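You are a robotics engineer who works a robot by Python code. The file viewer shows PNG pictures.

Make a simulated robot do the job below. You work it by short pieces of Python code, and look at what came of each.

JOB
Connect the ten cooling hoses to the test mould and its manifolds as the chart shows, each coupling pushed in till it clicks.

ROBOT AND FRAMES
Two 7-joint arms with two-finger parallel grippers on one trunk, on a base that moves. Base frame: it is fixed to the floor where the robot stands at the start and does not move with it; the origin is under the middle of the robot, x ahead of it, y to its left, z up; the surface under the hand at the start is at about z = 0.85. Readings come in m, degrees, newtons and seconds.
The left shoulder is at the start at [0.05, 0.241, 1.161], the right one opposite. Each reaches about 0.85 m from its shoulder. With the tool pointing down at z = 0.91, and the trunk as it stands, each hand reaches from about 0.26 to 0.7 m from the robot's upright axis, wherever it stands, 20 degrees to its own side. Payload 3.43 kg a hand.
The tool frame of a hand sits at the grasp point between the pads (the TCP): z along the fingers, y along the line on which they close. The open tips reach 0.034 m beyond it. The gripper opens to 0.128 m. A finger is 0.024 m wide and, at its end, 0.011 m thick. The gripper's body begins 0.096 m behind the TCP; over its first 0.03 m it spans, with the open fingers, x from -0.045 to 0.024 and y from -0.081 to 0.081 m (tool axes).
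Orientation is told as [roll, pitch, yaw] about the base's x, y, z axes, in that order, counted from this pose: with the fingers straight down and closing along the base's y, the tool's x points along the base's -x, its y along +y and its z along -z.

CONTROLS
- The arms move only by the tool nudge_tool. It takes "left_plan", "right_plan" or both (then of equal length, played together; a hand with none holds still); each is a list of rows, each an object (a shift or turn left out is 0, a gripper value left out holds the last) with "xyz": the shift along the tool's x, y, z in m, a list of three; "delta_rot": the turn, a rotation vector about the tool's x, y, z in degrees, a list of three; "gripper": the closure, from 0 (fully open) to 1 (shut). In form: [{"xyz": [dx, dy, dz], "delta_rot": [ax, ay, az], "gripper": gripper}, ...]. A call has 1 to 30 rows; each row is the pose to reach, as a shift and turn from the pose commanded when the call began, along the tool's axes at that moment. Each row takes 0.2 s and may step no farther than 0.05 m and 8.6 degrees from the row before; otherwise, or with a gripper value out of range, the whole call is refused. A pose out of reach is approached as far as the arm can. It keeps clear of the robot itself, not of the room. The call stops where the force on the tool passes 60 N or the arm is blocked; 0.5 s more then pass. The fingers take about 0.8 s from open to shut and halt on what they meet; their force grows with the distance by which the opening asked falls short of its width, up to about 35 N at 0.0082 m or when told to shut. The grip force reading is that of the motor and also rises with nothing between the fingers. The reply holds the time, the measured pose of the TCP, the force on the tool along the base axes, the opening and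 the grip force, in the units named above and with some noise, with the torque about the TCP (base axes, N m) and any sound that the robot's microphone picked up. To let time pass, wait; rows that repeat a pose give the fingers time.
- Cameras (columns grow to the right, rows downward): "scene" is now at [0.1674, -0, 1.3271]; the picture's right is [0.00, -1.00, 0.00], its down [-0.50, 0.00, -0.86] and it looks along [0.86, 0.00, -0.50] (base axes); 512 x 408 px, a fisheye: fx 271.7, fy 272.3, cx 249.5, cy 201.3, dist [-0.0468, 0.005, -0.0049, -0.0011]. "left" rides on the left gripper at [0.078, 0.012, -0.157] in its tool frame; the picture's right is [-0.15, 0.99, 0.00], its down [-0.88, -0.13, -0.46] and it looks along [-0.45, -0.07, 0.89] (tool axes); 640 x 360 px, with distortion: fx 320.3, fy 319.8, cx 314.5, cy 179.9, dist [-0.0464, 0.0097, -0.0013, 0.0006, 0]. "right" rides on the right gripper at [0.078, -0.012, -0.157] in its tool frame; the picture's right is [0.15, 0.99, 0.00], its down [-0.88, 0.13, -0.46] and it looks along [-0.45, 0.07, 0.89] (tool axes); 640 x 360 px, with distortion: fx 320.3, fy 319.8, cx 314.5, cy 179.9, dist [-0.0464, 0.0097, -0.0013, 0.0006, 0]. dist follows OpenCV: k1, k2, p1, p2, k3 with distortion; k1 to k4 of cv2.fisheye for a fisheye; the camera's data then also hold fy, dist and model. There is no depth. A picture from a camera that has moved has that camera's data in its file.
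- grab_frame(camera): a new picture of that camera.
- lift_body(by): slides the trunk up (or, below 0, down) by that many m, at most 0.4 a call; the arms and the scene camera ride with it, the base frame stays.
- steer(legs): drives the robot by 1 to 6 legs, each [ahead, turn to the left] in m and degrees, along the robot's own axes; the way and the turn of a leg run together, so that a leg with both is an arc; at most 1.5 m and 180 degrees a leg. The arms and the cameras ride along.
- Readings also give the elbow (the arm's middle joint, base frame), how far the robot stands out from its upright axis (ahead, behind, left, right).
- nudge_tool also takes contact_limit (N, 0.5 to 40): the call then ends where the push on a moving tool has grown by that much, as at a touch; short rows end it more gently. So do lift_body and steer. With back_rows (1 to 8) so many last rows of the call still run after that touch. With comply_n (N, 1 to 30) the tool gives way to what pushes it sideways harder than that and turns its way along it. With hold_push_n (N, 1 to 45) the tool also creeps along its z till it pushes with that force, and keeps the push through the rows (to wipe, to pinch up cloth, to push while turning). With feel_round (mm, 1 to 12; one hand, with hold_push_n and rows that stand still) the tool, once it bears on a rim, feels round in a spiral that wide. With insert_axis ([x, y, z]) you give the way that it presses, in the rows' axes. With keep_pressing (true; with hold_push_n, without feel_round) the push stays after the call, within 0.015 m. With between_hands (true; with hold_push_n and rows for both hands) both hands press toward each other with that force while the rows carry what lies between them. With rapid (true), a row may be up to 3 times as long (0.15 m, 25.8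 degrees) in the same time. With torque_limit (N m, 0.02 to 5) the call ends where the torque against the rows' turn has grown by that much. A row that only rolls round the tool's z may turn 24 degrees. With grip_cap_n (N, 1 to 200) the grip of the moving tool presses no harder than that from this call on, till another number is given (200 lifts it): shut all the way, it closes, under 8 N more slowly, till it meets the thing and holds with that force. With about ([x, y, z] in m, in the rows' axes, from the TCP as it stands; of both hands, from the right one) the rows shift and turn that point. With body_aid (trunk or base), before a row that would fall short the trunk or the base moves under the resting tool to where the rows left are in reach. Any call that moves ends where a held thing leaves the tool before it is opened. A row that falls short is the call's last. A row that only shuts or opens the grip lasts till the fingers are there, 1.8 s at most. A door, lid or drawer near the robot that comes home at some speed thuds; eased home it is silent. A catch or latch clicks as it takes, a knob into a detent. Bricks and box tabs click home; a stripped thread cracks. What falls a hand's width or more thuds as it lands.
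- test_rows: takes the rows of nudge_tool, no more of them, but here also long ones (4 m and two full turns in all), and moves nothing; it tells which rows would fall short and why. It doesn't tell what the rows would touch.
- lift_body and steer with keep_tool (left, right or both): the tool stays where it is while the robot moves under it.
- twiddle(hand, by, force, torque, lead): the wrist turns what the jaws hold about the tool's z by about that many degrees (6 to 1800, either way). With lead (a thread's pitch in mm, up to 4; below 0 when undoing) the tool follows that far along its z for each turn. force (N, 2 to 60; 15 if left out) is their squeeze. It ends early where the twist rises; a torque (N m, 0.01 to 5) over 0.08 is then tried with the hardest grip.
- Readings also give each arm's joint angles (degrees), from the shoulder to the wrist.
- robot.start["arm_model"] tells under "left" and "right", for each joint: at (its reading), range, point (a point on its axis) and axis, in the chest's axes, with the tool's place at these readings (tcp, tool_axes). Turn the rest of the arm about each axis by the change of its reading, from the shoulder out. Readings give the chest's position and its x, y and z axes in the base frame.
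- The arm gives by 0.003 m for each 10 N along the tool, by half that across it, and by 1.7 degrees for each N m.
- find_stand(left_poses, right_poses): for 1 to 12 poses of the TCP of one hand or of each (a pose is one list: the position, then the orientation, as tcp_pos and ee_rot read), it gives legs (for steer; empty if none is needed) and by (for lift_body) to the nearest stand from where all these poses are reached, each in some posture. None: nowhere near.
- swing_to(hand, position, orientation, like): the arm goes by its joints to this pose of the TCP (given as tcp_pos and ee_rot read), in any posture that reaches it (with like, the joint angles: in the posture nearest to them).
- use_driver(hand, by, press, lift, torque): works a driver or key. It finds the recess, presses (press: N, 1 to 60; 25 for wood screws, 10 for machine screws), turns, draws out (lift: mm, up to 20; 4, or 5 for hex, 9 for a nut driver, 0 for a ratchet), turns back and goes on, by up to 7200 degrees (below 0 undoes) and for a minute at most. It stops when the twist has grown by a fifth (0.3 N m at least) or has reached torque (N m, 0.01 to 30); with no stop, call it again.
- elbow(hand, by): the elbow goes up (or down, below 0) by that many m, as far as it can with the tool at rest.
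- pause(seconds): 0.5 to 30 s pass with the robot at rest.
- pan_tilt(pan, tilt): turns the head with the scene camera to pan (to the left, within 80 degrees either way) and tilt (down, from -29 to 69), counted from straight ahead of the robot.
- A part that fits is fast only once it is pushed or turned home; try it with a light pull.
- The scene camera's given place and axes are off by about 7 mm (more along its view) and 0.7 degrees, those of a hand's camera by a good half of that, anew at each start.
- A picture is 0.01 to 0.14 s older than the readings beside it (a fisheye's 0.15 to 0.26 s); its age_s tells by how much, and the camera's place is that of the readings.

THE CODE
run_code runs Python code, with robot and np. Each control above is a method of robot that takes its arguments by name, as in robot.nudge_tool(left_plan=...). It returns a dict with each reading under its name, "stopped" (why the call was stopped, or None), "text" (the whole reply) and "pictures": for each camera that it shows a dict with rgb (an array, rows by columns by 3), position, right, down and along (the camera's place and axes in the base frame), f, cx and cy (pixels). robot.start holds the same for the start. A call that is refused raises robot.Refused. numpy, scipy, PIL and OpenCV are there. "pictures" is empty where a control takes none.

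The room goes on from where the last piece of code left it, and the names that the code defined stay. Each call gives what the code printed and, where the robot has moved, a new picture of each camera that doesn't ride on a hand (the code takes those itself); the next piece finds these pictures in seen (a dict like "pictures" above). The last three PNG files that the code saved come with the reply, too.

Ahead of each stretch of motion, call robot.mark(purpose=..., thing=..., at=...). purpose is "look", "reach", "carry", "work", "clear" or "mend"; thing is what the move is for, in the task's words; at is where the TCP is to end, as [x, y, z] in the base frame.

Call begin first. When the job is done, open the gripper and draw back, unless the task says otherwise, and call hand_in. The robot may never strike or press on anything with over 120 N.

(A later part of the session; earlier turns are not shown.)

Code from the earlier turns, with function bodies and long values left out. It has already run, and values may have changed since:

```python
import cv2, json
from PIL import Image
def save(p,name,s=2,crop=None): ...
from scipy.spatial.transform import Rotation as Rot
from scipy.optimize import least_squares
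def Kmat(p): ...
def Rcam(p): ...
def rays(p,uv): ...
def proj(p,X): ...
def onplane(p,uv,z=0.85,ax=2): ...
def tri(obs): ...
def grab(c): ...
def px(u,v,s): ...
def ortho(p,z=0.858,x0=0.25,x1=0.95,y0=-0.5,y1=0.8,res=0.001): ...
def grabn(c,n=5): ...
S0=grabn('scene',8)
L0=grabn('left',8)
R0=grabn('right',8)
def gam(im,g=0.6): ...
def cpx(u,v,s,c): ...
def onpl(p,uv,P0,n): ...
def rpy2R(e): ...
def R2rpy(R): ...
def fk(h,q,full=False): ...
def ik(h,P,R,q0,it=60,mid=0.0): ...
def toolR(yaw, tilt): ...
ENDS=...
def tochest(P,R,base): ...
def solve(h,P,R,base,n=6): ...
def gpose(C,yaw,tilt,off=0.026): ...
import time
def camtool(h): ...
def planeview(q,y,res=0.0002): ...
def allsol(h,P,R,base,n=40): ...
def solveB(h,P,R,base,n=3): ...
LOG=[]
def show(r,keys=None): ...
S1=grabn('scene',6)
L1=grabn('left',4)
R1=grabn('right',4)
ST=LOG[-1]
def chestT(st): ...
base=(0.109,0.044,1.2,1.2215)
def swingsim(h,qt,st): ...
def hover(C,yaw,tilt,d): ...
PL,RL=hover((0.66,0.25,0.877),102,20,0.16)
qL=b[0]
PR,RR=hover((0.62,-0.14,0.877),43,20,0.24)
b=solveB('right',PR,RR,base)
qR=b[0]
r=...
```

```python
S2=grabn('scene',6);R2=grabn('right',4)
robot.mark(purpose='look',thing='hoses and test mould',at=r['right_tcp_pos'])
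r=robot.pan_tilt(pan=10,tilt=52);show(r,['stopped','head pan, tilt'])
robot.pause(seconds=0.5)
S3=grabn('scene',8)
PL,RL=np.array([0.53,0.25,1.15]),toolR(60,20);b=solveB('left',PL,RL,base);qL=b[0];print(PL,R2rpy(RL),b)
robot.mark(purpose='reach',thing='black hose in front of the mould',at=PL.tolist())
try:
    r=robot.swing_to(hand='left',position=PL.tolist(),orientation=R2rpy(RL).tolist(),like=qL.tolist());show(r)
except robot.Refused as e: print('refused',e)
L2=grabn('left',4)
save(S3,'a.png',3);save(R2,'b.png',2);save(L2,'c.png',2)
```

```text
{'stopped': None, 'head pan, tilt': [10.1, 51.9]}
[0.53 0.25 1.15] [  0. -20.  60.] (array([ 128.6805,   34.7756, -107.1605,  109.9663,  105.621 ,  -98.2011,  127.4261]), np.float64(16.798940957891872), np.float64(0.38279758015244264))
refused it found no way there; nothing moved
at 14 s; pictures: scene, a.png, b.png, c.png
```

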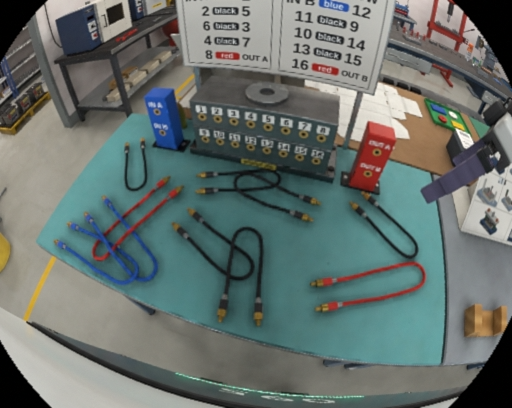

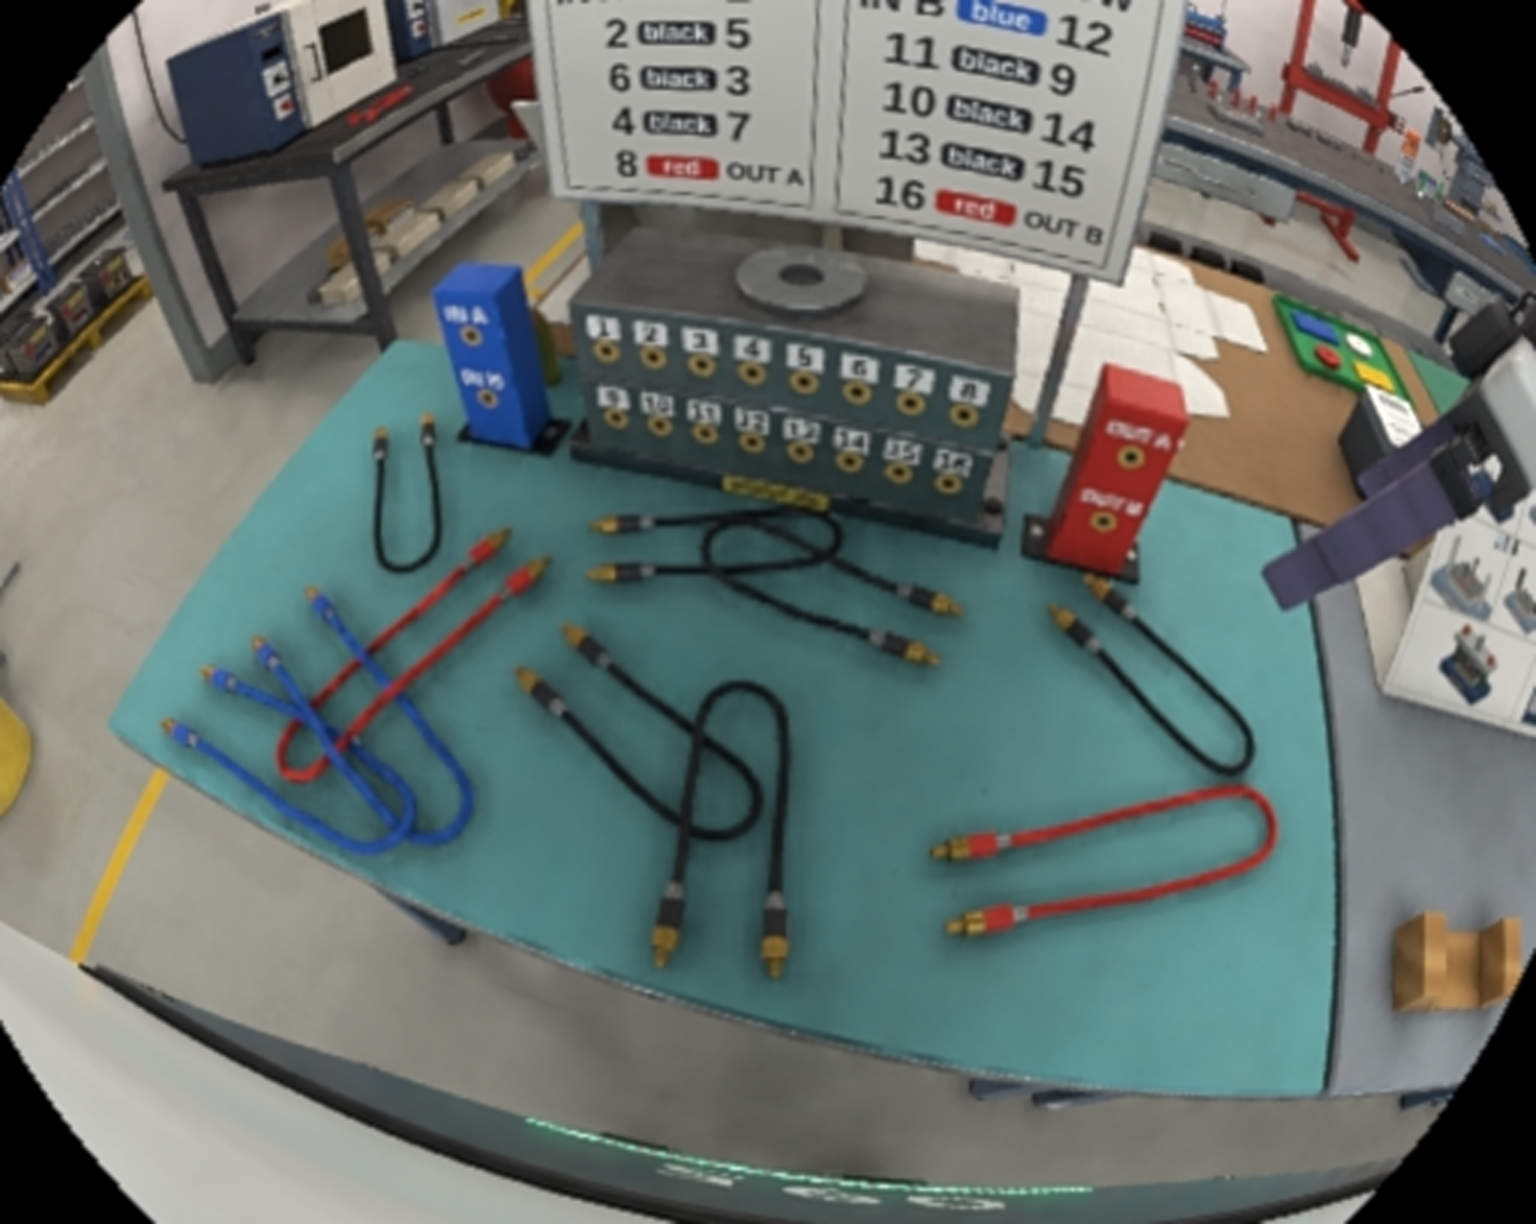

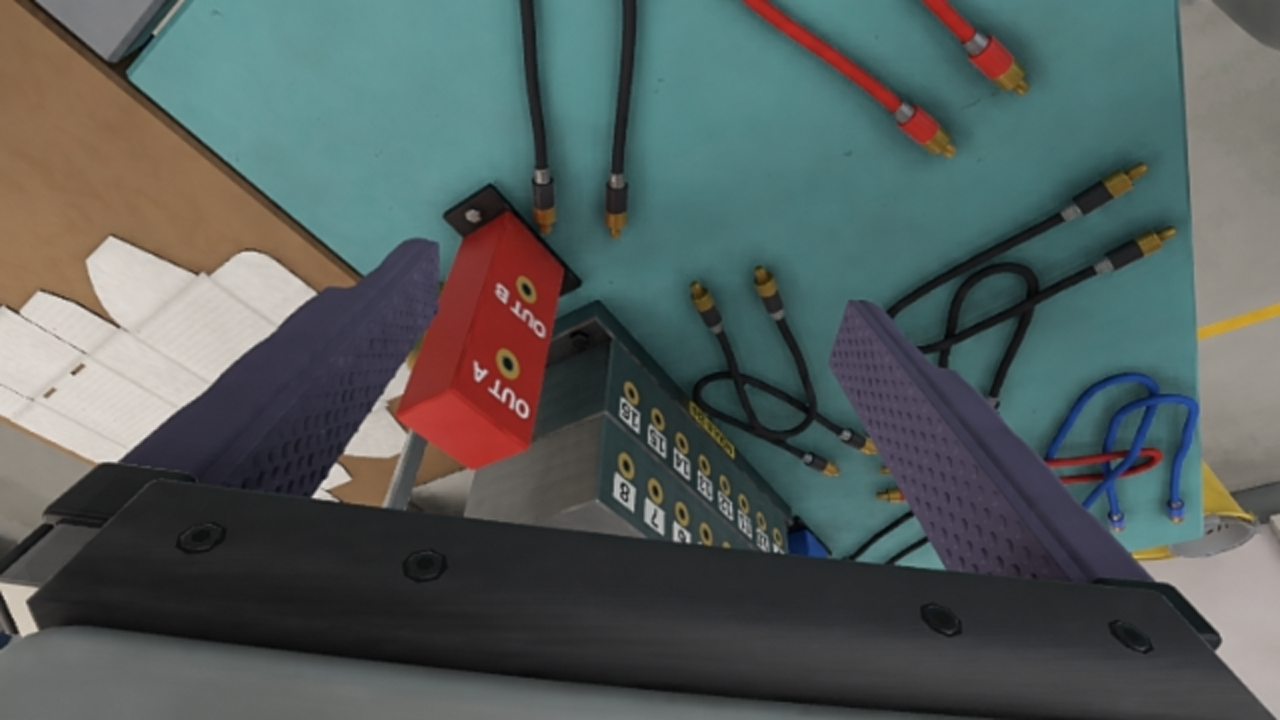

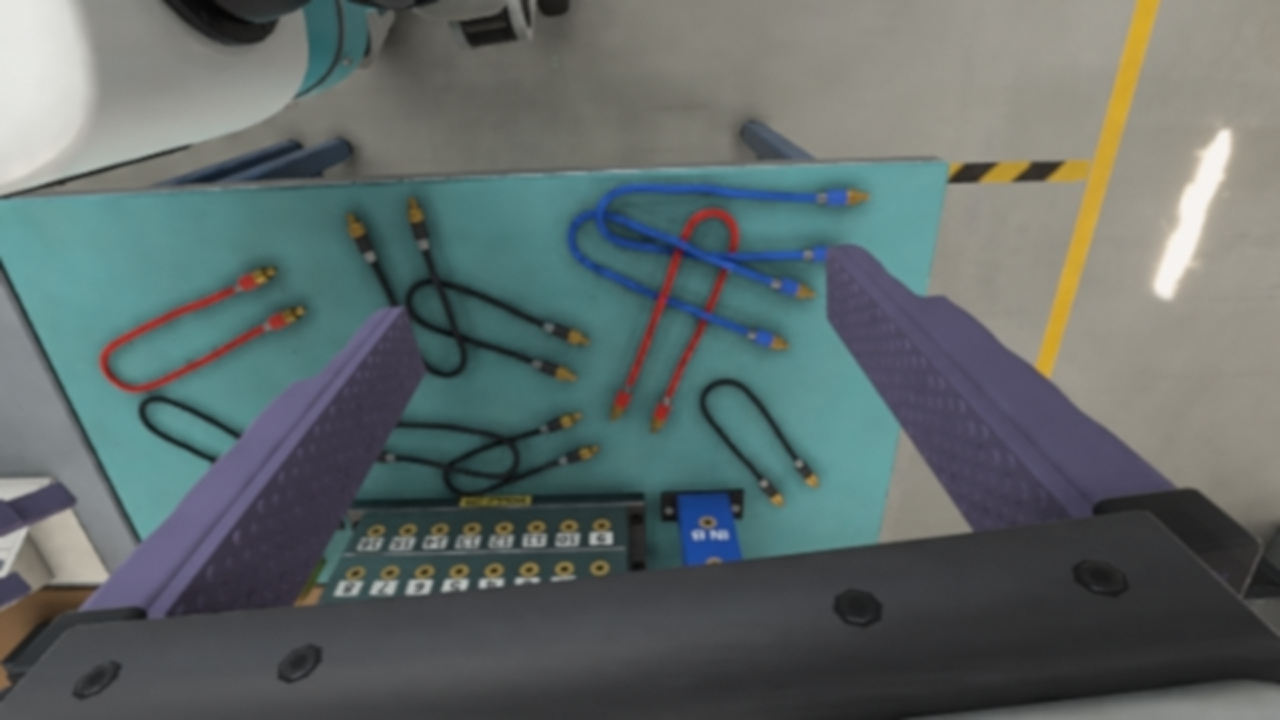

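```python
done=False
for P_,yw in [((0.54,0.26,1.10),70),((0.54,0.27,1.10),40),((0.52,0.30,1.10),20),((0.50,0.32,1.12),0),((0.46,0.36,1.10),0),((0.5,0.3,1.05),0)]:
    PL,RL=np.array(P_),toolR(yw,20);b=solveB('left',PL,RL,base);qL=b[0];print(PL,yw,b)
    robot.mark(purpose='reach',thing='black hose in front of the mould',at=PL.tolist())
    try:
        r=robot.swing_to(hand='left',position=PL.tolist(),orientation=R2rpy(RL).tolist(),like=qL.tolist());show(r);done=True;break
    except robot.Refused as e: print('refused',e)
if done:
    L3=grabn('left',4);save(L3,'c.png',2)
```

```text
[0.54 0.26 1.1 ] 70 (array([ 121.8928,   34.6228, -109.4398,  109.2022,  100.9573,  -96.5482,  137.3043]), np.float64(18.45179277011745), np.float64(0.3859491298049527))
refused it found no way there; nothing moved
[0.54 0.27 1.1 ] 40 (array([ 117.7949,   44.541 , -102.1773,  118.5384,   92.06  ,  -94.5222,  109.8877]), np.float64(20.47784397760256), np.float64(0.3461402042368815))
time: 20.0
left_tcp_pos: [0.5393, 0.2695, 1.0994]
left_ee_rot: [-0.1, -19.8, 39.9]
left_ft_force: [0.0, 0.0, 0.1]
left_torque: [-0.01, 0.0, 0.0]
left_finger_gap: 0.128
left_finger_force: 0.0
left_joint angles: [114.2, 44.5, -98.1, 118.1, 90.8, -97.0, 109.9]
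left_elbow: [0.3656, 0.4959, 1.3144]
right_tcp_pos: [0.5534, -0.2022, 1.1273]
right_ee_rot: [-0.2, -20.1, 43.1]
right_ft_force: [-0.1, -0.2, 0.2]
right_torque: [-0.01, 0.0, 0.01]
right_finger_gap: 0.1278
right_finger_force: 0.0
right_joint angles: [100.4, 67.2, -77.5, 115.5, 100.4, -88.2, 8.6]
right_elbow: [0.3047, -0.4697, 1.2511]
trunk travel left (down, up): [-0.392, 0.009]
robot x, y, heading: [0.1104, 0.042, 1.0]
stands out: [0.507, 0.28, 0.506, 0.585]
chest position: [0.1082, 0.0461, 1.2225]
chest axes: [[0.9998, 0.0218, 0.0], [-0.0218, 0.9998, 0.0], [0.0, 0.0, 1.0]]
head pan, tilt: [10.1, 51.9]
at 20 s; pictures: scene, c.png
```

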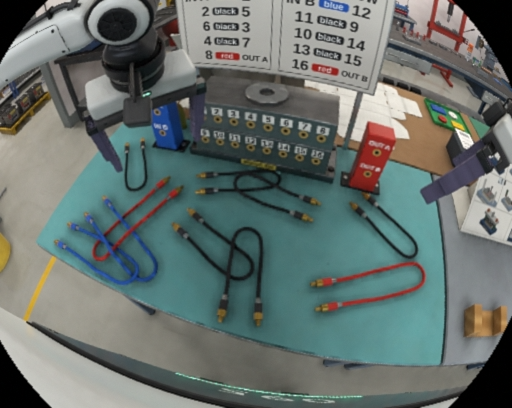

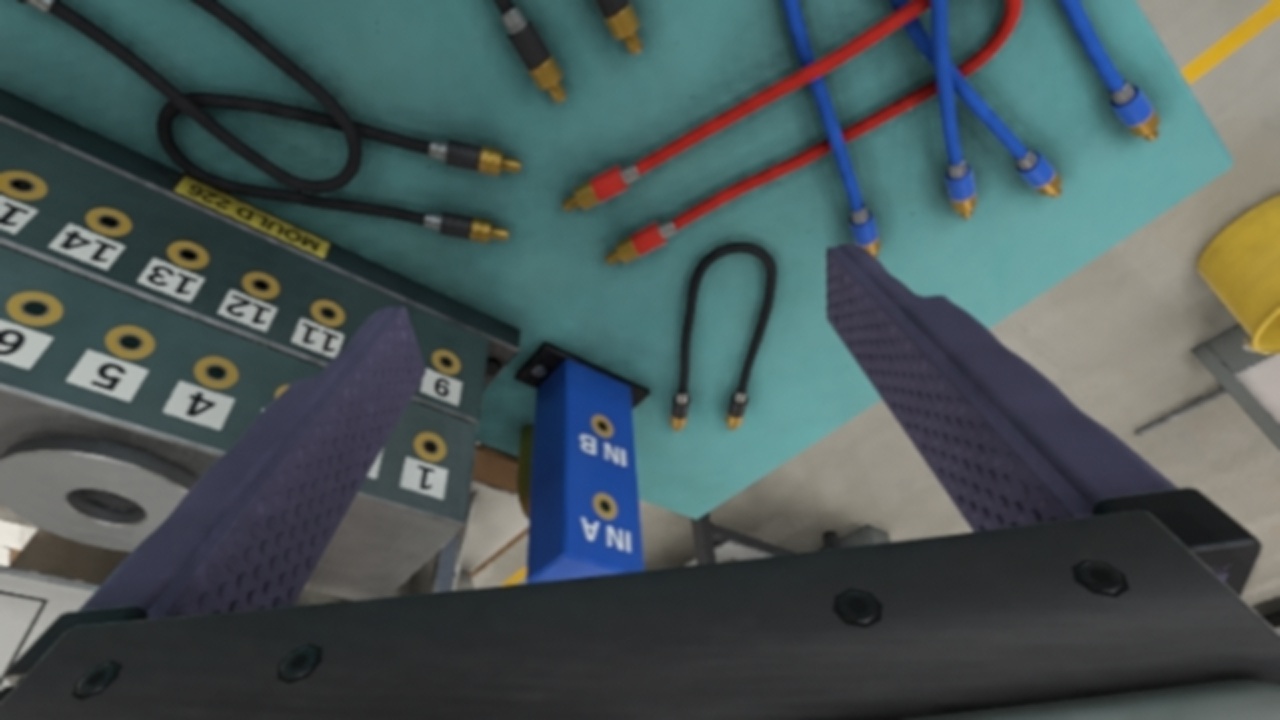

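```python
for p in (S0,S1,S2,S3): p['cam']='scene'
for p in (L0,L1,L2,L3): p['cam']='left'
for p in (R0,R1,R2): p['cam']='right'
CAL={c:np.zeros(6) for c in ('scene','left','right')}
def cor(p,cal=None,extra=None):
    d=(cal or CAL)[p['cam']];Rc=Rcam(p);q=dict(p)
    pos=p['position']+Rc@d[:3];R=Rc@Rot.from_rotvec(d[3:]).as_matrix()
    if extra is not None:
        pos=pos+extra[:3];R=Rot.from_rotvec(extra[3:]).as_matrix()@R
    q['position']=pos;q['right'],q['down'],q['along']=R.T;return q
_gn=grabn
def grabn(c,n=4):
    p=_gn(c,n);p['cam']=c;return p
def ports_from(m):
    a=m[3];f=np.array([np.cos(a),np.sin(a),0]);l=np.array([-f[1],f[0],0]);P={}
    for i in range(8):
        P[i+9]=m[:3]+(3.5-i)*m[4]*l;P[i+1]=P[i+9]+[0,0,m[5]]
    P['IB']=m[:3]+m[6]*l+m[7]*f;P['OB']=m[:3]-m[8]*l+m[9]*f
    P['IA']=P['IB']+[0,0,m[5]];P['OA']=P['OB']+[0,0,m[5]]
    return P,f,l
M=np.array([0.7518,0.1414,0.9205,np.radians(-5),0.04,0.07,0.271,0,0.271,0])
PORT,fw,lf=ports_from(M)
def sample(p,P,shape,interp=cv2.INTER_CUBIC):
    u=proj(p,P.reshape(-1,3)).astype(np.float32)
    return cv2.remap(p['rgb'],u[:,0].reshape(shape),u[:,1].reshape(shape),interp)
def facepatch(p,C,half=0.022,res=0.0004):
    g=np.arange(-half,half+1e-9,res);A,B=np.meshgrid(g,g)
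    return sample(p,C-A[...,None]*lf-B[...,None]*np.array([0,0,1.]),A.shape)
def brass(im):
    im=im.astype(np.float32);return np.minimum(im[...,0],im[...,1]*1.25)-im[...,2]
def findport(p,C,search=0.010,res=0.0004,ro=0.0098,ri=0.0042):
    pa=facepatch(p,C,0.012+search,res);g=np.arange(-0.012,0.012+1e-9,res);A,B=np.meshgrid(g,g);rr=np.hypot(A,B)
    T=cv2.GaussianBlur(((rr<ro)&(rr>ri)).astype(np.float32),(0,0),2.0)
    F=np.clip(brass(pa),0,None)
    s=cv2.matchTemplate(F,T,cv2.TM_CCOEFF_NORMED);j,i=np.unravel_index(s.argmax(),s.shape);sc=s[j,i]
    if min(i,j)==0 or max(i,j)==s.shape[0]-1: return None,0
    di=0.5*(s[j,i-1]-s[j,i+1])/(s[j,i-1]-2*sc+s[j,i+1]);dj=0.5*(s[j-1,i]-s[j+1,i])/(s[j-1,i]-2*sc+s[j+1,i])
    c0=(s.shape[0]-1)/2;X=C-(i+di-c0)*res*lf-(j+dj-c0)*res*np.array([0,0,1.])
    return X,sc
PICS=dict(S0=S0,S2=S2,S3=S3,L2=L2,L3=L3,R2=R2)
OBS=[]
def addports(name,p,search=0.016,thr=0.8,verbose=True):
    PICS[name]=p;q=cor(p);out={}
    for k,C in PORT.items():
        u=proj(q,C)[0]
        if (C-q['position'])@q['along']<0.05 or not(8<u[0]<p['rgb'].shape[1]-8 and 8<u[1]<p['rgb'].shape[0]-8): continue
        X,sc=findport(q,C,search)
        if sc>thr: out[k]=(proj(q,X)[0],sc,X-C)
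    if verbose: print(name,{k:(round(float(v[1]),2),np.round([v[2]@lf*1000,v[2][2]*1000],1).tolist()) for k,v in out.items()})
    return out
for n,p in list(PICS.items()):
    o=addports(n,p,0.02,0.7)
```

```text
S0 {9: (0.73, [1.0, 0.6]), 1: (0.75, [1.1, 0.3]), 10: (0.73, [0.5, 0.2]), 2: (0.76, [1.0, 0.1]), 11: (0.75, [0.4, 0.1]), 3: (0.79, [0.8, -0.0]), 12: (0.74, [0.0, 0.2]), 4: (0.79, [0.4, 0.1]), 13: (0.78, [0.1, -0.2]), 5: (0.81, [0.5, -0.4]), 14: (0.77, [-0.3, -0.0]), 6: (0.81, [0.2, -0.3]), 15: (0.77, [-0.9, -0.5]), 7: (0.8, [-0.3, -0.4]), 16: (0.78, [-0.6, -0.3]), 8: (0.82, [-0.7, -0.2]), 'OB': (0.88, [-1.0, -0.9]), 'OA': (0.91, [-1.1, -1.0])}
S2 {9: (0.75, [0.5, -0.5]), 1: (0.76, [1.4, -1.2]), 10: (0.74, [0.3, -0.9]), 2: (0.78, [1.1, -1.5]), 11: (0.76, [0.2, -1.2]), 3: (0.82, [0.7, -1.7]), 12: (0.78, [0.2, -1.4]), 4: (0.82, [0.2, -1.7]), 13: (0.75, [-0.1, -1.6]), 5: (0.84, [-0.1, -1.8]), 14: (0.79, [-0.5, -1.9]), 6: (0.84, [-0.6, -1.8]), 15: (0.8, [-0.8, -1.9]), 7: (0.84, [-0.9, -2.1]), 16: (0.79, [-1.7, -2.2]), 8: (0.84, [-1.5, -2.3]), 'OB': (0.87, [-2.1, -2.8]), 'OA': (0.89, [-2.5, -3.0])}
S3 {9: (0.76, [0.4, 1.6]), 1: (0.8, [1.0, 1.2]), 10: (0.74, [0.1, 1.6]), 2: (0.81, [0.6, 1.3]), 11: (0.78, [0.2, 1.6]), 3: (0.84, [0.4, 0.9]), 12: (0.78, [-0.0, 1.2]), 4: (0.83, [0.0, 1.1]), 13: (0.78, [-0.3, 0.9]), 5: (0.85, [-0.3, 1.0]), 14: (0.8, [-0.9, 1.2]), 6: (0.86, [-0.9, 0.8]), 15: (0.8, [-1.1, 0.6]), 7: (0.86, [-1.4, 0.6]), 16: (0.8, [-1.7, 0.5]), 8: (0.86, [-1.8, 0.4]), 'OB': (0.87, [-2.1, 0.3]), 'OA': (0.89, [-2.6, 0.1])}
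L2 {9: (0.73, [-11.7, -6.1]), 1: (0.8, [-11.2, -4.3]), 10: (0.73, [-12.3, -6.1]), 2: (0.79, [-11.7, -4.6]), 11: (0.74, [-12.8, -5.9]), 3: (0.8, [-12.1, -4.5]), 12: (0.73, [-13.2, -5.4]), 4: (0.79, [-12.7, -4.3]), 13: (0.75, [-13.6, -5.6]), 5: (0.78, [-13.1, -4.3]), 14: (0.74, [-14.2, -5.6]), 6: (0.78, [-13.5, -4.3]), 15: (0.73, [-14.9, -5.9]), 7: (0.78, [-14.0, -4.2]), 16: (0.74, [-15.3, -5.4]), 8: (0.78, [-14.8, -4.0])}
L3 {9: (0.95, [-7.3, -2.6]), 1: (0.97, [-6.9, -2.1]), 11: (0.95, [-7.7, -2.5]), 12: (0.96, [-8.1, -2.4]), 4: (0.97, [-7.6, -1.8]), 13: (0.96, [-8.5, -2.4]), 5: (0.96, [-8.0, -1.6]), 14: (0.96, [-8.7, -2.2]), 6: (0.96, [-8.3, -1.5]), 15: (0.94, [-8.9, -2.2]), 'IA': (0.81, [-7.4, -2.4])}
R2 {11: (0.76, [16.8, -19.7]), 12: (0.78, [15.4, -19.7]), 13: (0.78, [14.3, -19.6]), 5: (0.83, [13.4, -16.3]), 14: (0.81, [12.4, -19.2]), 6: (0.85, [12.1, -16.0]), 15: (0.84, [11.1, -19.1]), 7: (0.88, [10.6, -15.9]), 16: (0.86, [9.5, -18.9]), 8: (0.9, [8.9, -15.7]), 'OB': (0.8, [5.9, -18.2]), 'OA': (0.8, [5.7, -15.2])}
at 20 s; pictures: none, as the robot has not moved
```

```python
def crop(p,u,v,w=24,s=10,g=0.8,grid=True):
    im=p['rgb'];M_=np.array([[s,0,-(u-w)*s],[0,s,-(v-w)*s]],float)
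    o=cv2.warpAffine(im,M_,(2*w*s,2*w*s),flags=cv2.INTER_CUBIC);o=np.ascontiguousarray(gam(o,g))
    if grid:
        for a in range(int(np.ceil((u-w)/10))*10,int(u+w),10):
            x=int((a-u+w)*s);cv2.line(o,(x,0),(x,8),(255,255,0),1);cv2.putText(o,str(a),(x-12,20),0,0.4,(255,255,0),1)
            for b in range(int(np.ceil((v-w)/10))*10,int(v+w),10): cv2.drawMarker(o,(x,int((b-v+w)*s)),(255,255,0),cv2.MARKER_CROSS,5,1)
        for b in range(int(np.ceil((v-w)/10))*10,int(v+w),10):
            y=int((b-v+w)*s);cv2.putText(o,str(b),(0,y+4),0,0.4,(255,255,0),1)
    return o
def tile(ims,n,name):
    ims=list(ims)
    while len(ims)%n: ims.append(np.zeros_like(ims[0]))
    Image.fromarray(np.vstack([np.hstack(ims[i:i+n]) for i in range(0,len(ims),n)])).save(name)
tile([crop(R2,215,135,25,8),crop(R2,425,168,25,8),crop(R0,215,135,25,8),crop(R0,425,168,25,8),crop(L3,200,172,25,8),crop(L3,420,140,25,8),crop(L0,200,172,25,8),crop(L0,420,140,25,8)],4,'a.png')
tile([crop(L3,237,79,30,8),crop(L3,233,114,30,8),crop(R2,498,30,30,8),crop(R2,462,64,30,8),crop(R2,558,95,30,8),crop(R2,308,102,30,8)],3,'b.png')
```

```text
at 20 s; pictures: a.png, b.png
```

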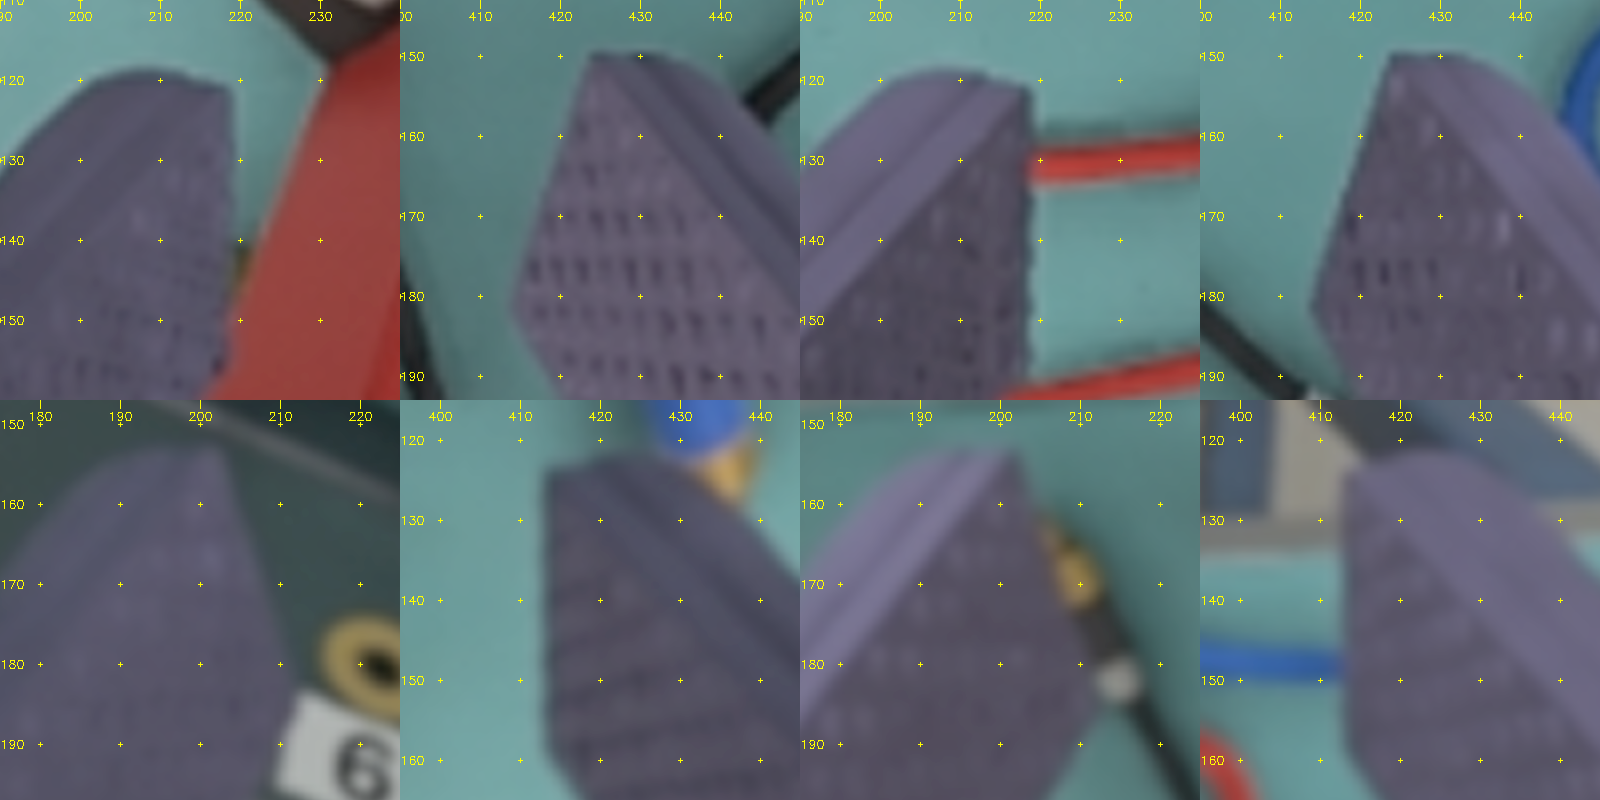

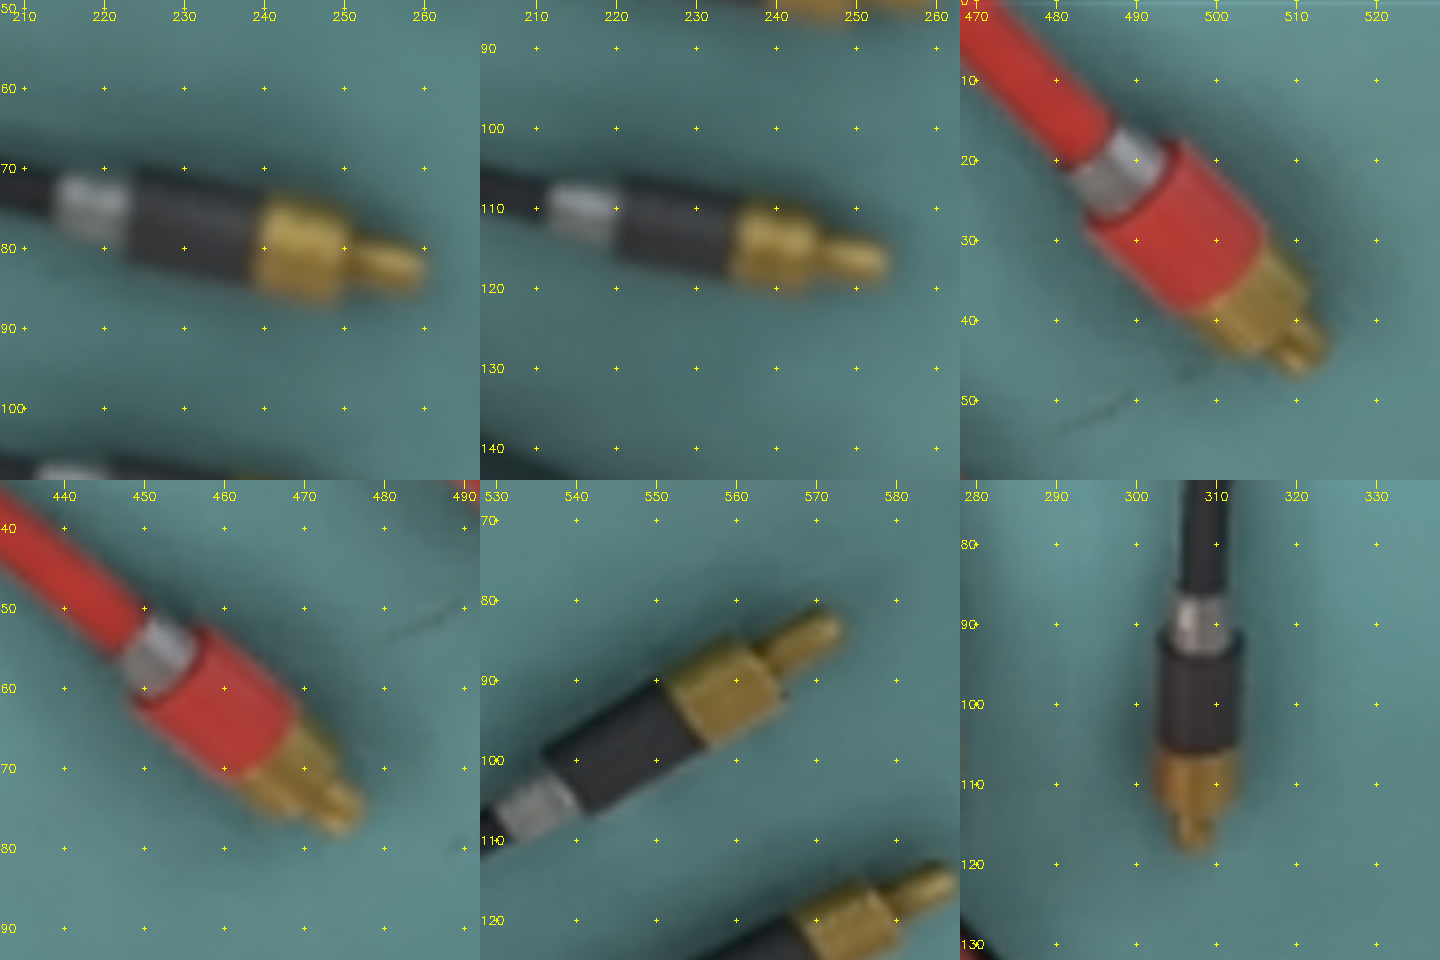

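```python
DIM=dict(f0=-0.020,s0=-0.010,b0=0.010,n0=0.022,n1=0.034,rf=0.0055,rs=0.007,rb=0.0075,rn=0.0035,rh=0.004)
def axis(yaw,pitch=0):
    y,p=np.radians(yaw),np.radians(pitch);return np.array([np.cos(y)*np.cos(p),np.sin(y)*np.cos(p),np.sin(p)])
_th=np.linspace(0,2*np.pi,20,endpoint=False)
def cparts(C,a,D=None):
    D=D or DIM
    e1=np.cross(a,[0,0,1.]);e1/=np.linalg.norm(e1);e2=np.cross(a,e1)
    ring=np.cos(_th)[:,None]*e1+np.sin(_th)[:,None]*e2
    segs=[([(D['f0']-0.016,D['rh']),(D['f0'],D['rh'])],1),([(D['f0'],D['rf']),(D['s0'],D['rf'])],2),([(D['s0'],D['rs']),(D['b0'],D['rs'])],1),
          ([(D['b0'],D['rb']),(D['n0'],D['rb'])],3),([(D['n0'],D['rn']),(D['n1']-0.002,D['rn']),(D['n1'],D['rn']*0.5)],3)]
    return [(np.vstack([C+s*a+r*ring for s,r in sg]),cl,np.mean([s for s,r in sg])) for sg,cl in segs]
BLUR={'scene':0.8,'left':1.0,'right':0.6}
def render(p,C,a,roi,D=None,SS=6):
    parts=cparts(C,a,D);sc=(p['position']-C)@a
    parts.sort(key=lambda t:-abs(t[2]-sc))
    u0,v0,w,h=roi;lab=np.zeros((h*SS,w*SS,3),np.uint8)
    U=proj(p,np.vstack([t[0] for t in parts]));k=0
    for P,cl,_ in parts:
        u=U[k:k+len(P)];k+=len(P)
        q=((u-[u0,v0]+0.5)*SS-0.5)*16
        col=[0,0,0];col[cl-1]=255
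        cv2.fillConvexPoly(lab,cv2.convexHull(q.round().astype(np.int32)),col,cv2.LINE_8,4)
    m=cv2.resize(lab.astype(np.float32)/255,(w,h),interpolation=cv2.INTER_AREA)
    return cv2.GaussianBlur(m,(0,0),BLUR[p['cam']])
def feat(im):
    im=im.astype(np.float32)+8;L=np.log(im);l=L.mean(-1,keepdims=True)
    s=im.mean(-1,keepdims=True)
    return np.concatenate([(im-s)/40,s/110],-1)
def mkroi(p,C,a,marg=0.006,mask=None):
    D=dict(DIM);
    for k in ('rf','rs','rb','rn','rh'): D[k]=D[k]+marg
    D['n1']+=marg;D['f0']+=0.008
    U=proj(p,np.vstack([t[0] for t in cparts(C,a,D)]));H,W=p['rgb'].shape[:2]
    u0,v0=np.maximum(np.floor(U.min(0)).astype(int)-2,0);u1,v1=np.minimum(np.ceil(U.max(0)).astype(int)+3,[W,H])
    if u1-u0<6 or v1-v0<6: return None
    m=np.zeros((v1-v0,u1-u0),np.uint8);cv2.fillConvexPoly(m,cv2.convexHull((U-[u0,v0]).round().astype(np.int32)),1)
    m=m>0
    mask=p.get('mask') if mask is None else mask
    if mask is not None: m&=~mask[v0:v1,u0:u1]
    if m.sum()<30: return None
    return (int(u0),int(v0),int(u1-u0),int(v1-v0)),m,feat(p['rgb'][v0:v1,u0:u1])[m]
def cres(p,C,a,ro,D=None):
    roi,m,F=ro;A=render(p,C,a,roi,D)[m];A=np.c_[A,1-A.sum(1)]
    col=np.linalg.solve(A.T@A+1e-3*np.eye(4),A.T@F)
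    return (A@col-F).ravel()
def lm(f,x,steps,it=8):
    x=np.array(x,float);r=f(x);lam=1e-3
    for _ in range(it):
        J=np.stack([(f(x+d)-f(x-d))/2 for d in np.diag(steps)],1);H=J.T@J;g=J.T@r;ok=False
        for _2 in range(5):
            dx=-np.linalg.solve(H+lam*np.diag(np.diag(H))+1e-9*np.eye(len(x)),g)
            for mul in (1.6,1.0):
                r2=f(x+mul*dx*steps)
                if r2@r2<r@r: ok=True;break
            if ok: x=x+mul*dx*steps;r=r2;lam/=3;break
            lam=lam*10+0.05
        if not ok or np.abs(dx).max()<0.05: break
    return x,r
def fitc(ps,x0,free=(0,1,3),coarse=0.0,prior=None):
    # x = [x,y,z,yaw,pitch]
    x=np.array(x0,float);free=list(free);steps=np.array([0.0005,0.0005,0.0005,1.0,1.5])
    if coarse:
        p=ps[0];a=axis(x[3],x[4]);ro=mkroi(p,x[:3],a,0.006+coarse);best=None
        if ro is None: return None,9
        for dx in np.arange(-coarse,coarse+1e-9,0.003):
            for dy in np.arange(-coarse,coarse+1e-9,0.003):
                r=cres(p,x[:3]+[dx,dy,0],a,ro);c_=r@r
                if best is None or c_<best[0]: best=(c_,dx,dy)
        x[:2]+=best[1:]
    for marg in (0.007,0.004):
        ros=[(p,mkroi(p,x[:3],axis(x[3],x[4]),marg)) for p in ps];ros=[t for t in ros if t[1] is not None]
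        if not ros: return None,9
        def f(v):
            y=x.copy();y[free]=v;a=axis(y[3],y[4]);rr=[cres(p,y[:3],a,ro) for p,ro in ros]
            if prior is not None: rr.append(prior(y))
            return np.concatenate(rr)
        v,r=lm(f,x[free],steps[free]);x[free]=v
    tot=sum(((ro[2]-ro[2].mean(0))**2).sum() for p,ro in ros)
    return x,float(r@r/tot)
def drawc(p,x,w=None,s=None,size=300):
    C=np.array(x[:3]);a=axis(x[3],x[4]);u,v=proj(p,C+0.006*a)[0]
    if w is None: w=int(max(16,0.045*p['f']/np.linalg.norm(C-p['position'])))
    s=size/(2*w);M_=np.array([[s,0,-(u-w)*s],[0,s,-(v-w)*s]],float)
    o=np.ascontiguousarray(gam(cv2.warpAffine(p['rgb'],M_,(size,size),flags=cv2.INTER_CUBIC),0.8))
    for P,cl,_ in cparts(C,a)[1:]:
        q=(proj(p,P)-[u-w,v-w])*s;cv2.polylines(o,[cv2.convexHull((q*16).round().astype(np.int32))],True,(255,255,255),1,cv2.LINE_AA,4)
    return o
ENDS['K6b']=(0.765,0.482,30)
VIS={'S3':list(ENDS),'S2':[k for k in ENDS if k not in('K4a','K4b')],
'L0':['K1a','K1b','K2a','K2b','K3a','K3b','K4a','R2a','R2b','Baa'],
'R0':['K1a','K1b','K2a','K2b','K3a','K4a','K4b','K5a','R1a','R1b','Bab','Bba','Bbb'],
'L2':['K1a','K1b','K3a','K3b','K4a','K4b','R1a','R1b','R2a','R2b','Baa','Bab','Bbb','K6a','K6b'],
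'L3':['K1a','K1b','K3a','R2a','R2b','Bab','Bba','Bbb','K6a','K6b'],
'R2':['K5a','K5b','R1a','R1b','K4a','K4b','K2a','K2b','K1a']}
PICS.update(L0=L0,R0=R0)
t0=time.time();FIT={};ims=[]
for n,ks in VIS.items():
    for k in ks:
        x0=[ENDS[k][0],ENDS[k][1],0.877,ENDS[k][2],0] if ('S3',k) not in FIT else FIT['S3',k][0]
        FIT[n,k]=fitc([PICS[n]],x0,coarse=0.018 if n in('R2',) else 0.012)
        o=drawc(PICS[n],FIT[n,k][0],size=150);cv2.putText(o,'%s %s %.2f'%(n,k,FIT[n,k][1]),(2,12),0,0.4,(255,255,0),1);ims.append(o)
print(time.time()-t0);tile(ims[:50],10,'a.png');tile(ims[50:],10,'b.png')
```

```text
21.383396863937378
at 20 s; pictures: a.png, b.png
```

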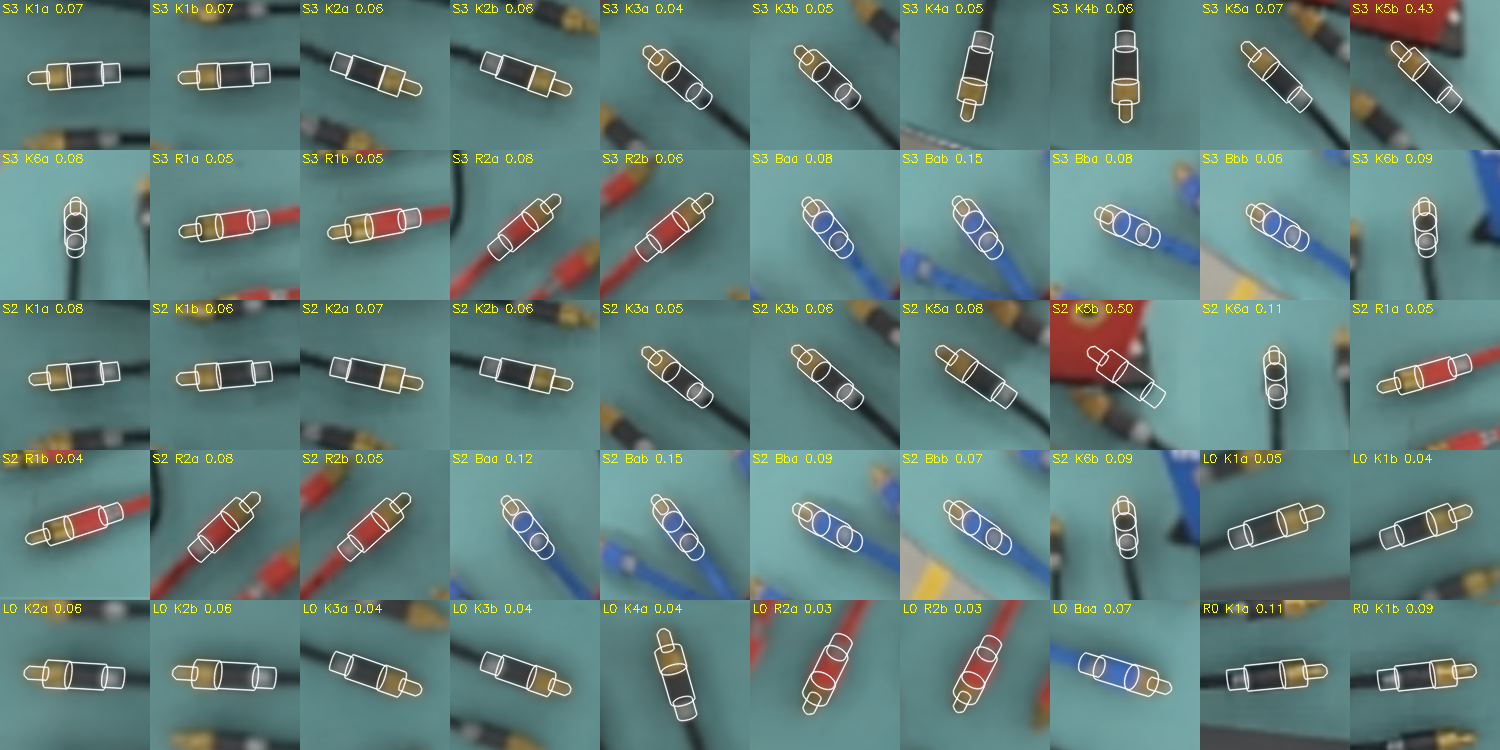

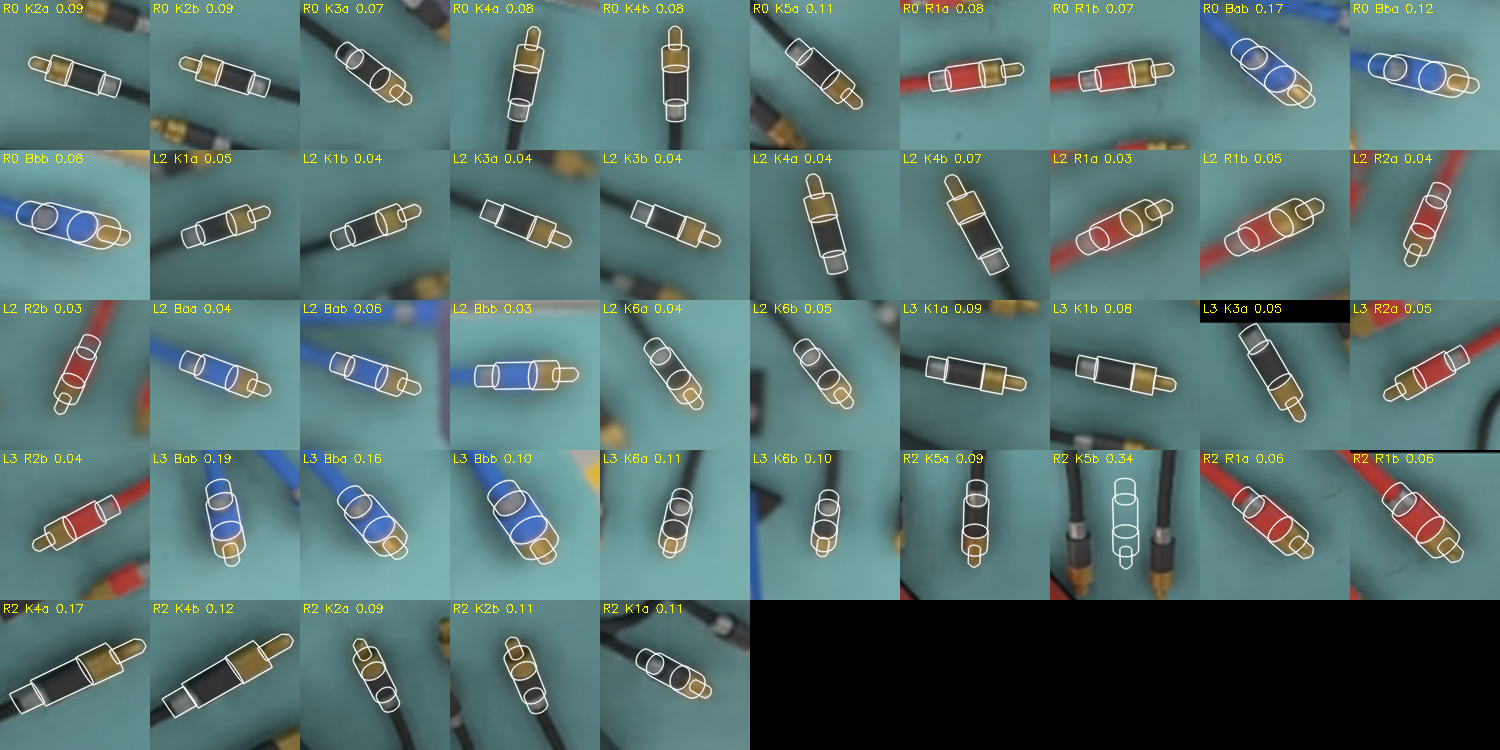

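```python
def camnom(h):
    s=1 if h=='left' else -1;t,r_=np.radians(27.0),np.radians(8.5)
    al=np.array([-np.sin(t)*np.cos(r_),-s*np.sin(t)*np.sin(r_),np.cos(t)]);ri=np.array([-s*np.sin(r_),np.cos(r_),0])
    q={k:v for k,v in L0.items() if k not in('rgb',)};q.update(cam=h,position=np.array([0.078,s*0.0117,-0.157]),along=al,right=ri,down=np.cross(al,ri));return q
CN={h:camnom(h) for h in('left','right')}
FOBS=[('right',(0.012,-0.064,0.034),(218.8,121)),('right',(-0.012,-0.064,0.034),(218.8,154.5)),('right',(0.012,0.064,0.034),(423.7,149.3)),('right',(-0.012,0.064,0.034),(413.8,181.8)),
('left',(0.012,-0.064,0.034),(202,152.8)),('left',(-0.012,-0.064,0.034),(212.3,184.5)),('left',(0.012,0.064,0.034),(412.7,123.5)),('left',(-0.012,0.064,0.034),(412.7,157.5))]
POBS={}
for n in ('S0','S2','S3','L2','L3','R2'):
    for k,v in addports(n,PICS[n],0.024,0.7,False).items(): POBS[n,k]=v[0]
COBS={(n,k):proj(PICS[n],v[0][:3]+0.006*axis(*v[0][3:]))[0] for (n,k),v in FIT.items() if v[1]<0.2 and k!='K5b'}
CX={k:FIT['S3',k][0][:3].copy() for n,k in COBS}
def BA(verbose=True,extra=None):
    global M,PORT,fw,lf,ZC,PEX
    names=sorted({n for n,k in POBS}|{n for n,k in COBS});ck=sorted({k for n,k in COBS})
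    def unpack(x):
        cal={c:x[6*i:6*i+6] for i,c in enumerate(('scene','left','right'))};m=x[18:28];zc=x[28];fd=x[29:32]
        ex={n:x[32+6*i:38+6*i] for i,n in enumerate(names)};o=32+6*len(names)
        return cal,m,zc,fd,ex,{k:x[o+3*i:o+3*i+3] for i,k in enumerate(ck)}
    def f(x,rep=False):
        cal,m,zc,fd,ex,X=unpack(x);P,_,_=ports_from(m);r=[]
        for c in cal: s=1 if c=='scene' else 0.6;r+=[cal[c][:3]/(0.007*s),cal[c][3:]/np.radians(0.7*s)]
        r.append(fd/0.0007)
        for n in names:
            r+=[ex[n][:3]/0.0006,ex[n][3:]/np.radians(0.1)];q=cor(PICS[n],cal,ex[n])
            ks=[k for nn,k in POBS if nn==n];k2=[k for nn,k in COBS if nn==n]
            pts=[P[k] for k in ks]+[X[k] for k in k2];uv=[POBS[n,k] for k in ks]+[COBS[n,k] for k in k2]
            e=proj(q,pts)-np.array(uv);r.append(e.ravel()/0.35)
            if rep: print(n,len(e),'rms %.2f max %.2f'%(np.sqrt((e**2).mean()),np.abs(e).max()),(ex[n][:3]*1000).round(1),np.degrees(ex[n][3:]).round(2))
        r.append([(X[k][2]-zc)/0.0007 for k in ck]);r.append([m[7]/0.002,m[9]/0.002,(m[4]-0.04)/0.0003])
        for h,Xt,uv in FOBS:
            Xt=np.array(Xt);Xt=Xt+[np.sign(Xt[0])*fd[0],np.sign(Xt[1])*fd[1],fd[2]]
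            e=proj(cor(CN[h],cal),Xt)[0]-uv;r.append(e/0.7)
            if rep: print(h,e.round(1),end=' ')
        if extra: r.append(extra(cal,P))
        return np.concatenate(r)
    x0=np.r_[CAL['scene'],CAL['left'],CAL['right'],M,0.877,0,0,0,np.zeros(6*len(names)),np.concatenate([CX[k] for k in ck])]
    s=least_squares(f,x0,x_scale=0.001,loss='soft_l1',f_scale=2.0,max_nfev=30)
    cal,M,ZC,fd,PEX,X=unpack(s.x);CAL.update(cal);CX.update(X);PORT,fw,lf=ports_from(M)
    sd=np.sqrt(np.diag(np.linalg.inv(s.jac.T@s.jac)))
    if verbose:
        f(s.x,True);print()
        for i,c in enumerate(cal): print(c,(cal[c][:3]*1000).round(1),np.degrees(cal[c][3:]).round(2),'sd',(sd[6*i:6*i+3]*1000).round(1),np.degrees(sd[6*i+3:6*i+6]).round(2))
        print('M',M,np.degrees(M[3]),'sd',sd[18:28]);print('ZC',ZC,sd[28],'fd',fd)
t0=time.time();BA();print(time.time()-t0);print({k:v.round(4).tolist() for k,v in CX.items()})
```

```text
L0 10 rms 0.09 max 0.25 [0.1 0.1 0.1] [ 0.05 -0.07  0.06]
L2 31 rms 0.10 max 0.26 [-0.1  0.1 -0.2] [0.02 0.06 0.05]
L3 21 rms 0.09 max 0.25 [-0.1 -0.4  0.3] [-0.01 -0.02 -0.12]
R0 13 rms 0.09 max 0.18 [-0.3 -0.   0. ] [-0.01  0.07 -0.04]
R2 21 rms 2.45 max 8.51 [ 0.2  0.1 -0.4] [ 0.03 -0.06  0.04]
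S0 18 rms 0.06 max 0.18 [-0.  0. -0.] [-0.01  0.01 -0.  ]
S2 35 rms 0.08 max 0.22 [ 0.3 -0.  -0.2] [ 0.01  0.01 -0.  ]
S3 37 rms 0.08 max 0.18 [-0.1 -0.   0.3] [ 0.01 -0.    0.  ]
right [-0.  -0.1] right [-0.5  0.4] right [0.4 0.7] right [ 0.1 -0.6] left [ 0.3 -0.1] left [0.5 0. ] left [-0.5 -0.3] left [-0.3  0.3] 
scene [ 4.1 -5.1  6.7] [-0.8  -0.32  0.01] sd [1.1 1.4 1.7] [0.14 0.12 0.1 ]
left [ 2.4 -1.7  4.9] [-0.22  0.49 -0.04] sd [0.5 0.5 1.5] [0.11 0.1  0.09]
right [-3.4 -0.6  0.6] [-0.54 -0.16 -0.  ] sd [0.5 0.6 1.7] [0.13 0.12 0.1 ]
M [ 0.7496  0.1402  0.9164 -0.0888  0.04    0.0701  0.2701 -0.0001  0.2701 -0.0001] -5.087865304793138 sd [0.001  0.0009 0.0014 0.0023 0.0001 0.0002 0.0009 0.0009 0.0005 0.0005]
ZC 0.8599635583386582 0.0014027729668519874 fd [-0.0005  0.0012 -0.0001]
7.647810697555542
{'K1a': [0.6931, 0.2582, 0.8604], 'K1b': [0.6435, 0.2435, 0.8599], 'K2a': [0.6635, 0.0033, 0.8603], 'K2b': [0.615, 0.0198, 0.8602], 'K3a': [0.5698, 0.2483, 0.8598], 'K3b': [0.5252, 0.2701, 0.8599], 'K4a': [0.3815, 0.1381, 0.8604], 'K4b': [0.3888, 0.0732, 0.8598], 'K5a': [0.6584, -0.1178, 0.8597], 'K6a': [0.7576, 0.5426, 0.8597], 'R1a': [0.4668, -0.0427, 0.8598], 'R1b': [0.4173, -0.0578, 0.86], 'R2a': [0.6458, 0.3669, 0.86], 'R2b': [0.6228, 0.3217, 0.8599], 'Baa': [0.5611, 0.4976, 0.8601], 'Bab': [0.5017, 0.5272, 0.8602], 'Bba': [0.4665, 0.5641, 0.8601], 'Bbb': [0.4075, 0.5777, 0.8596], 'K6b': [0.7834, 0.4974, 0.8598]}
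at 20 s; pictures: none, as the robot has not moved
```

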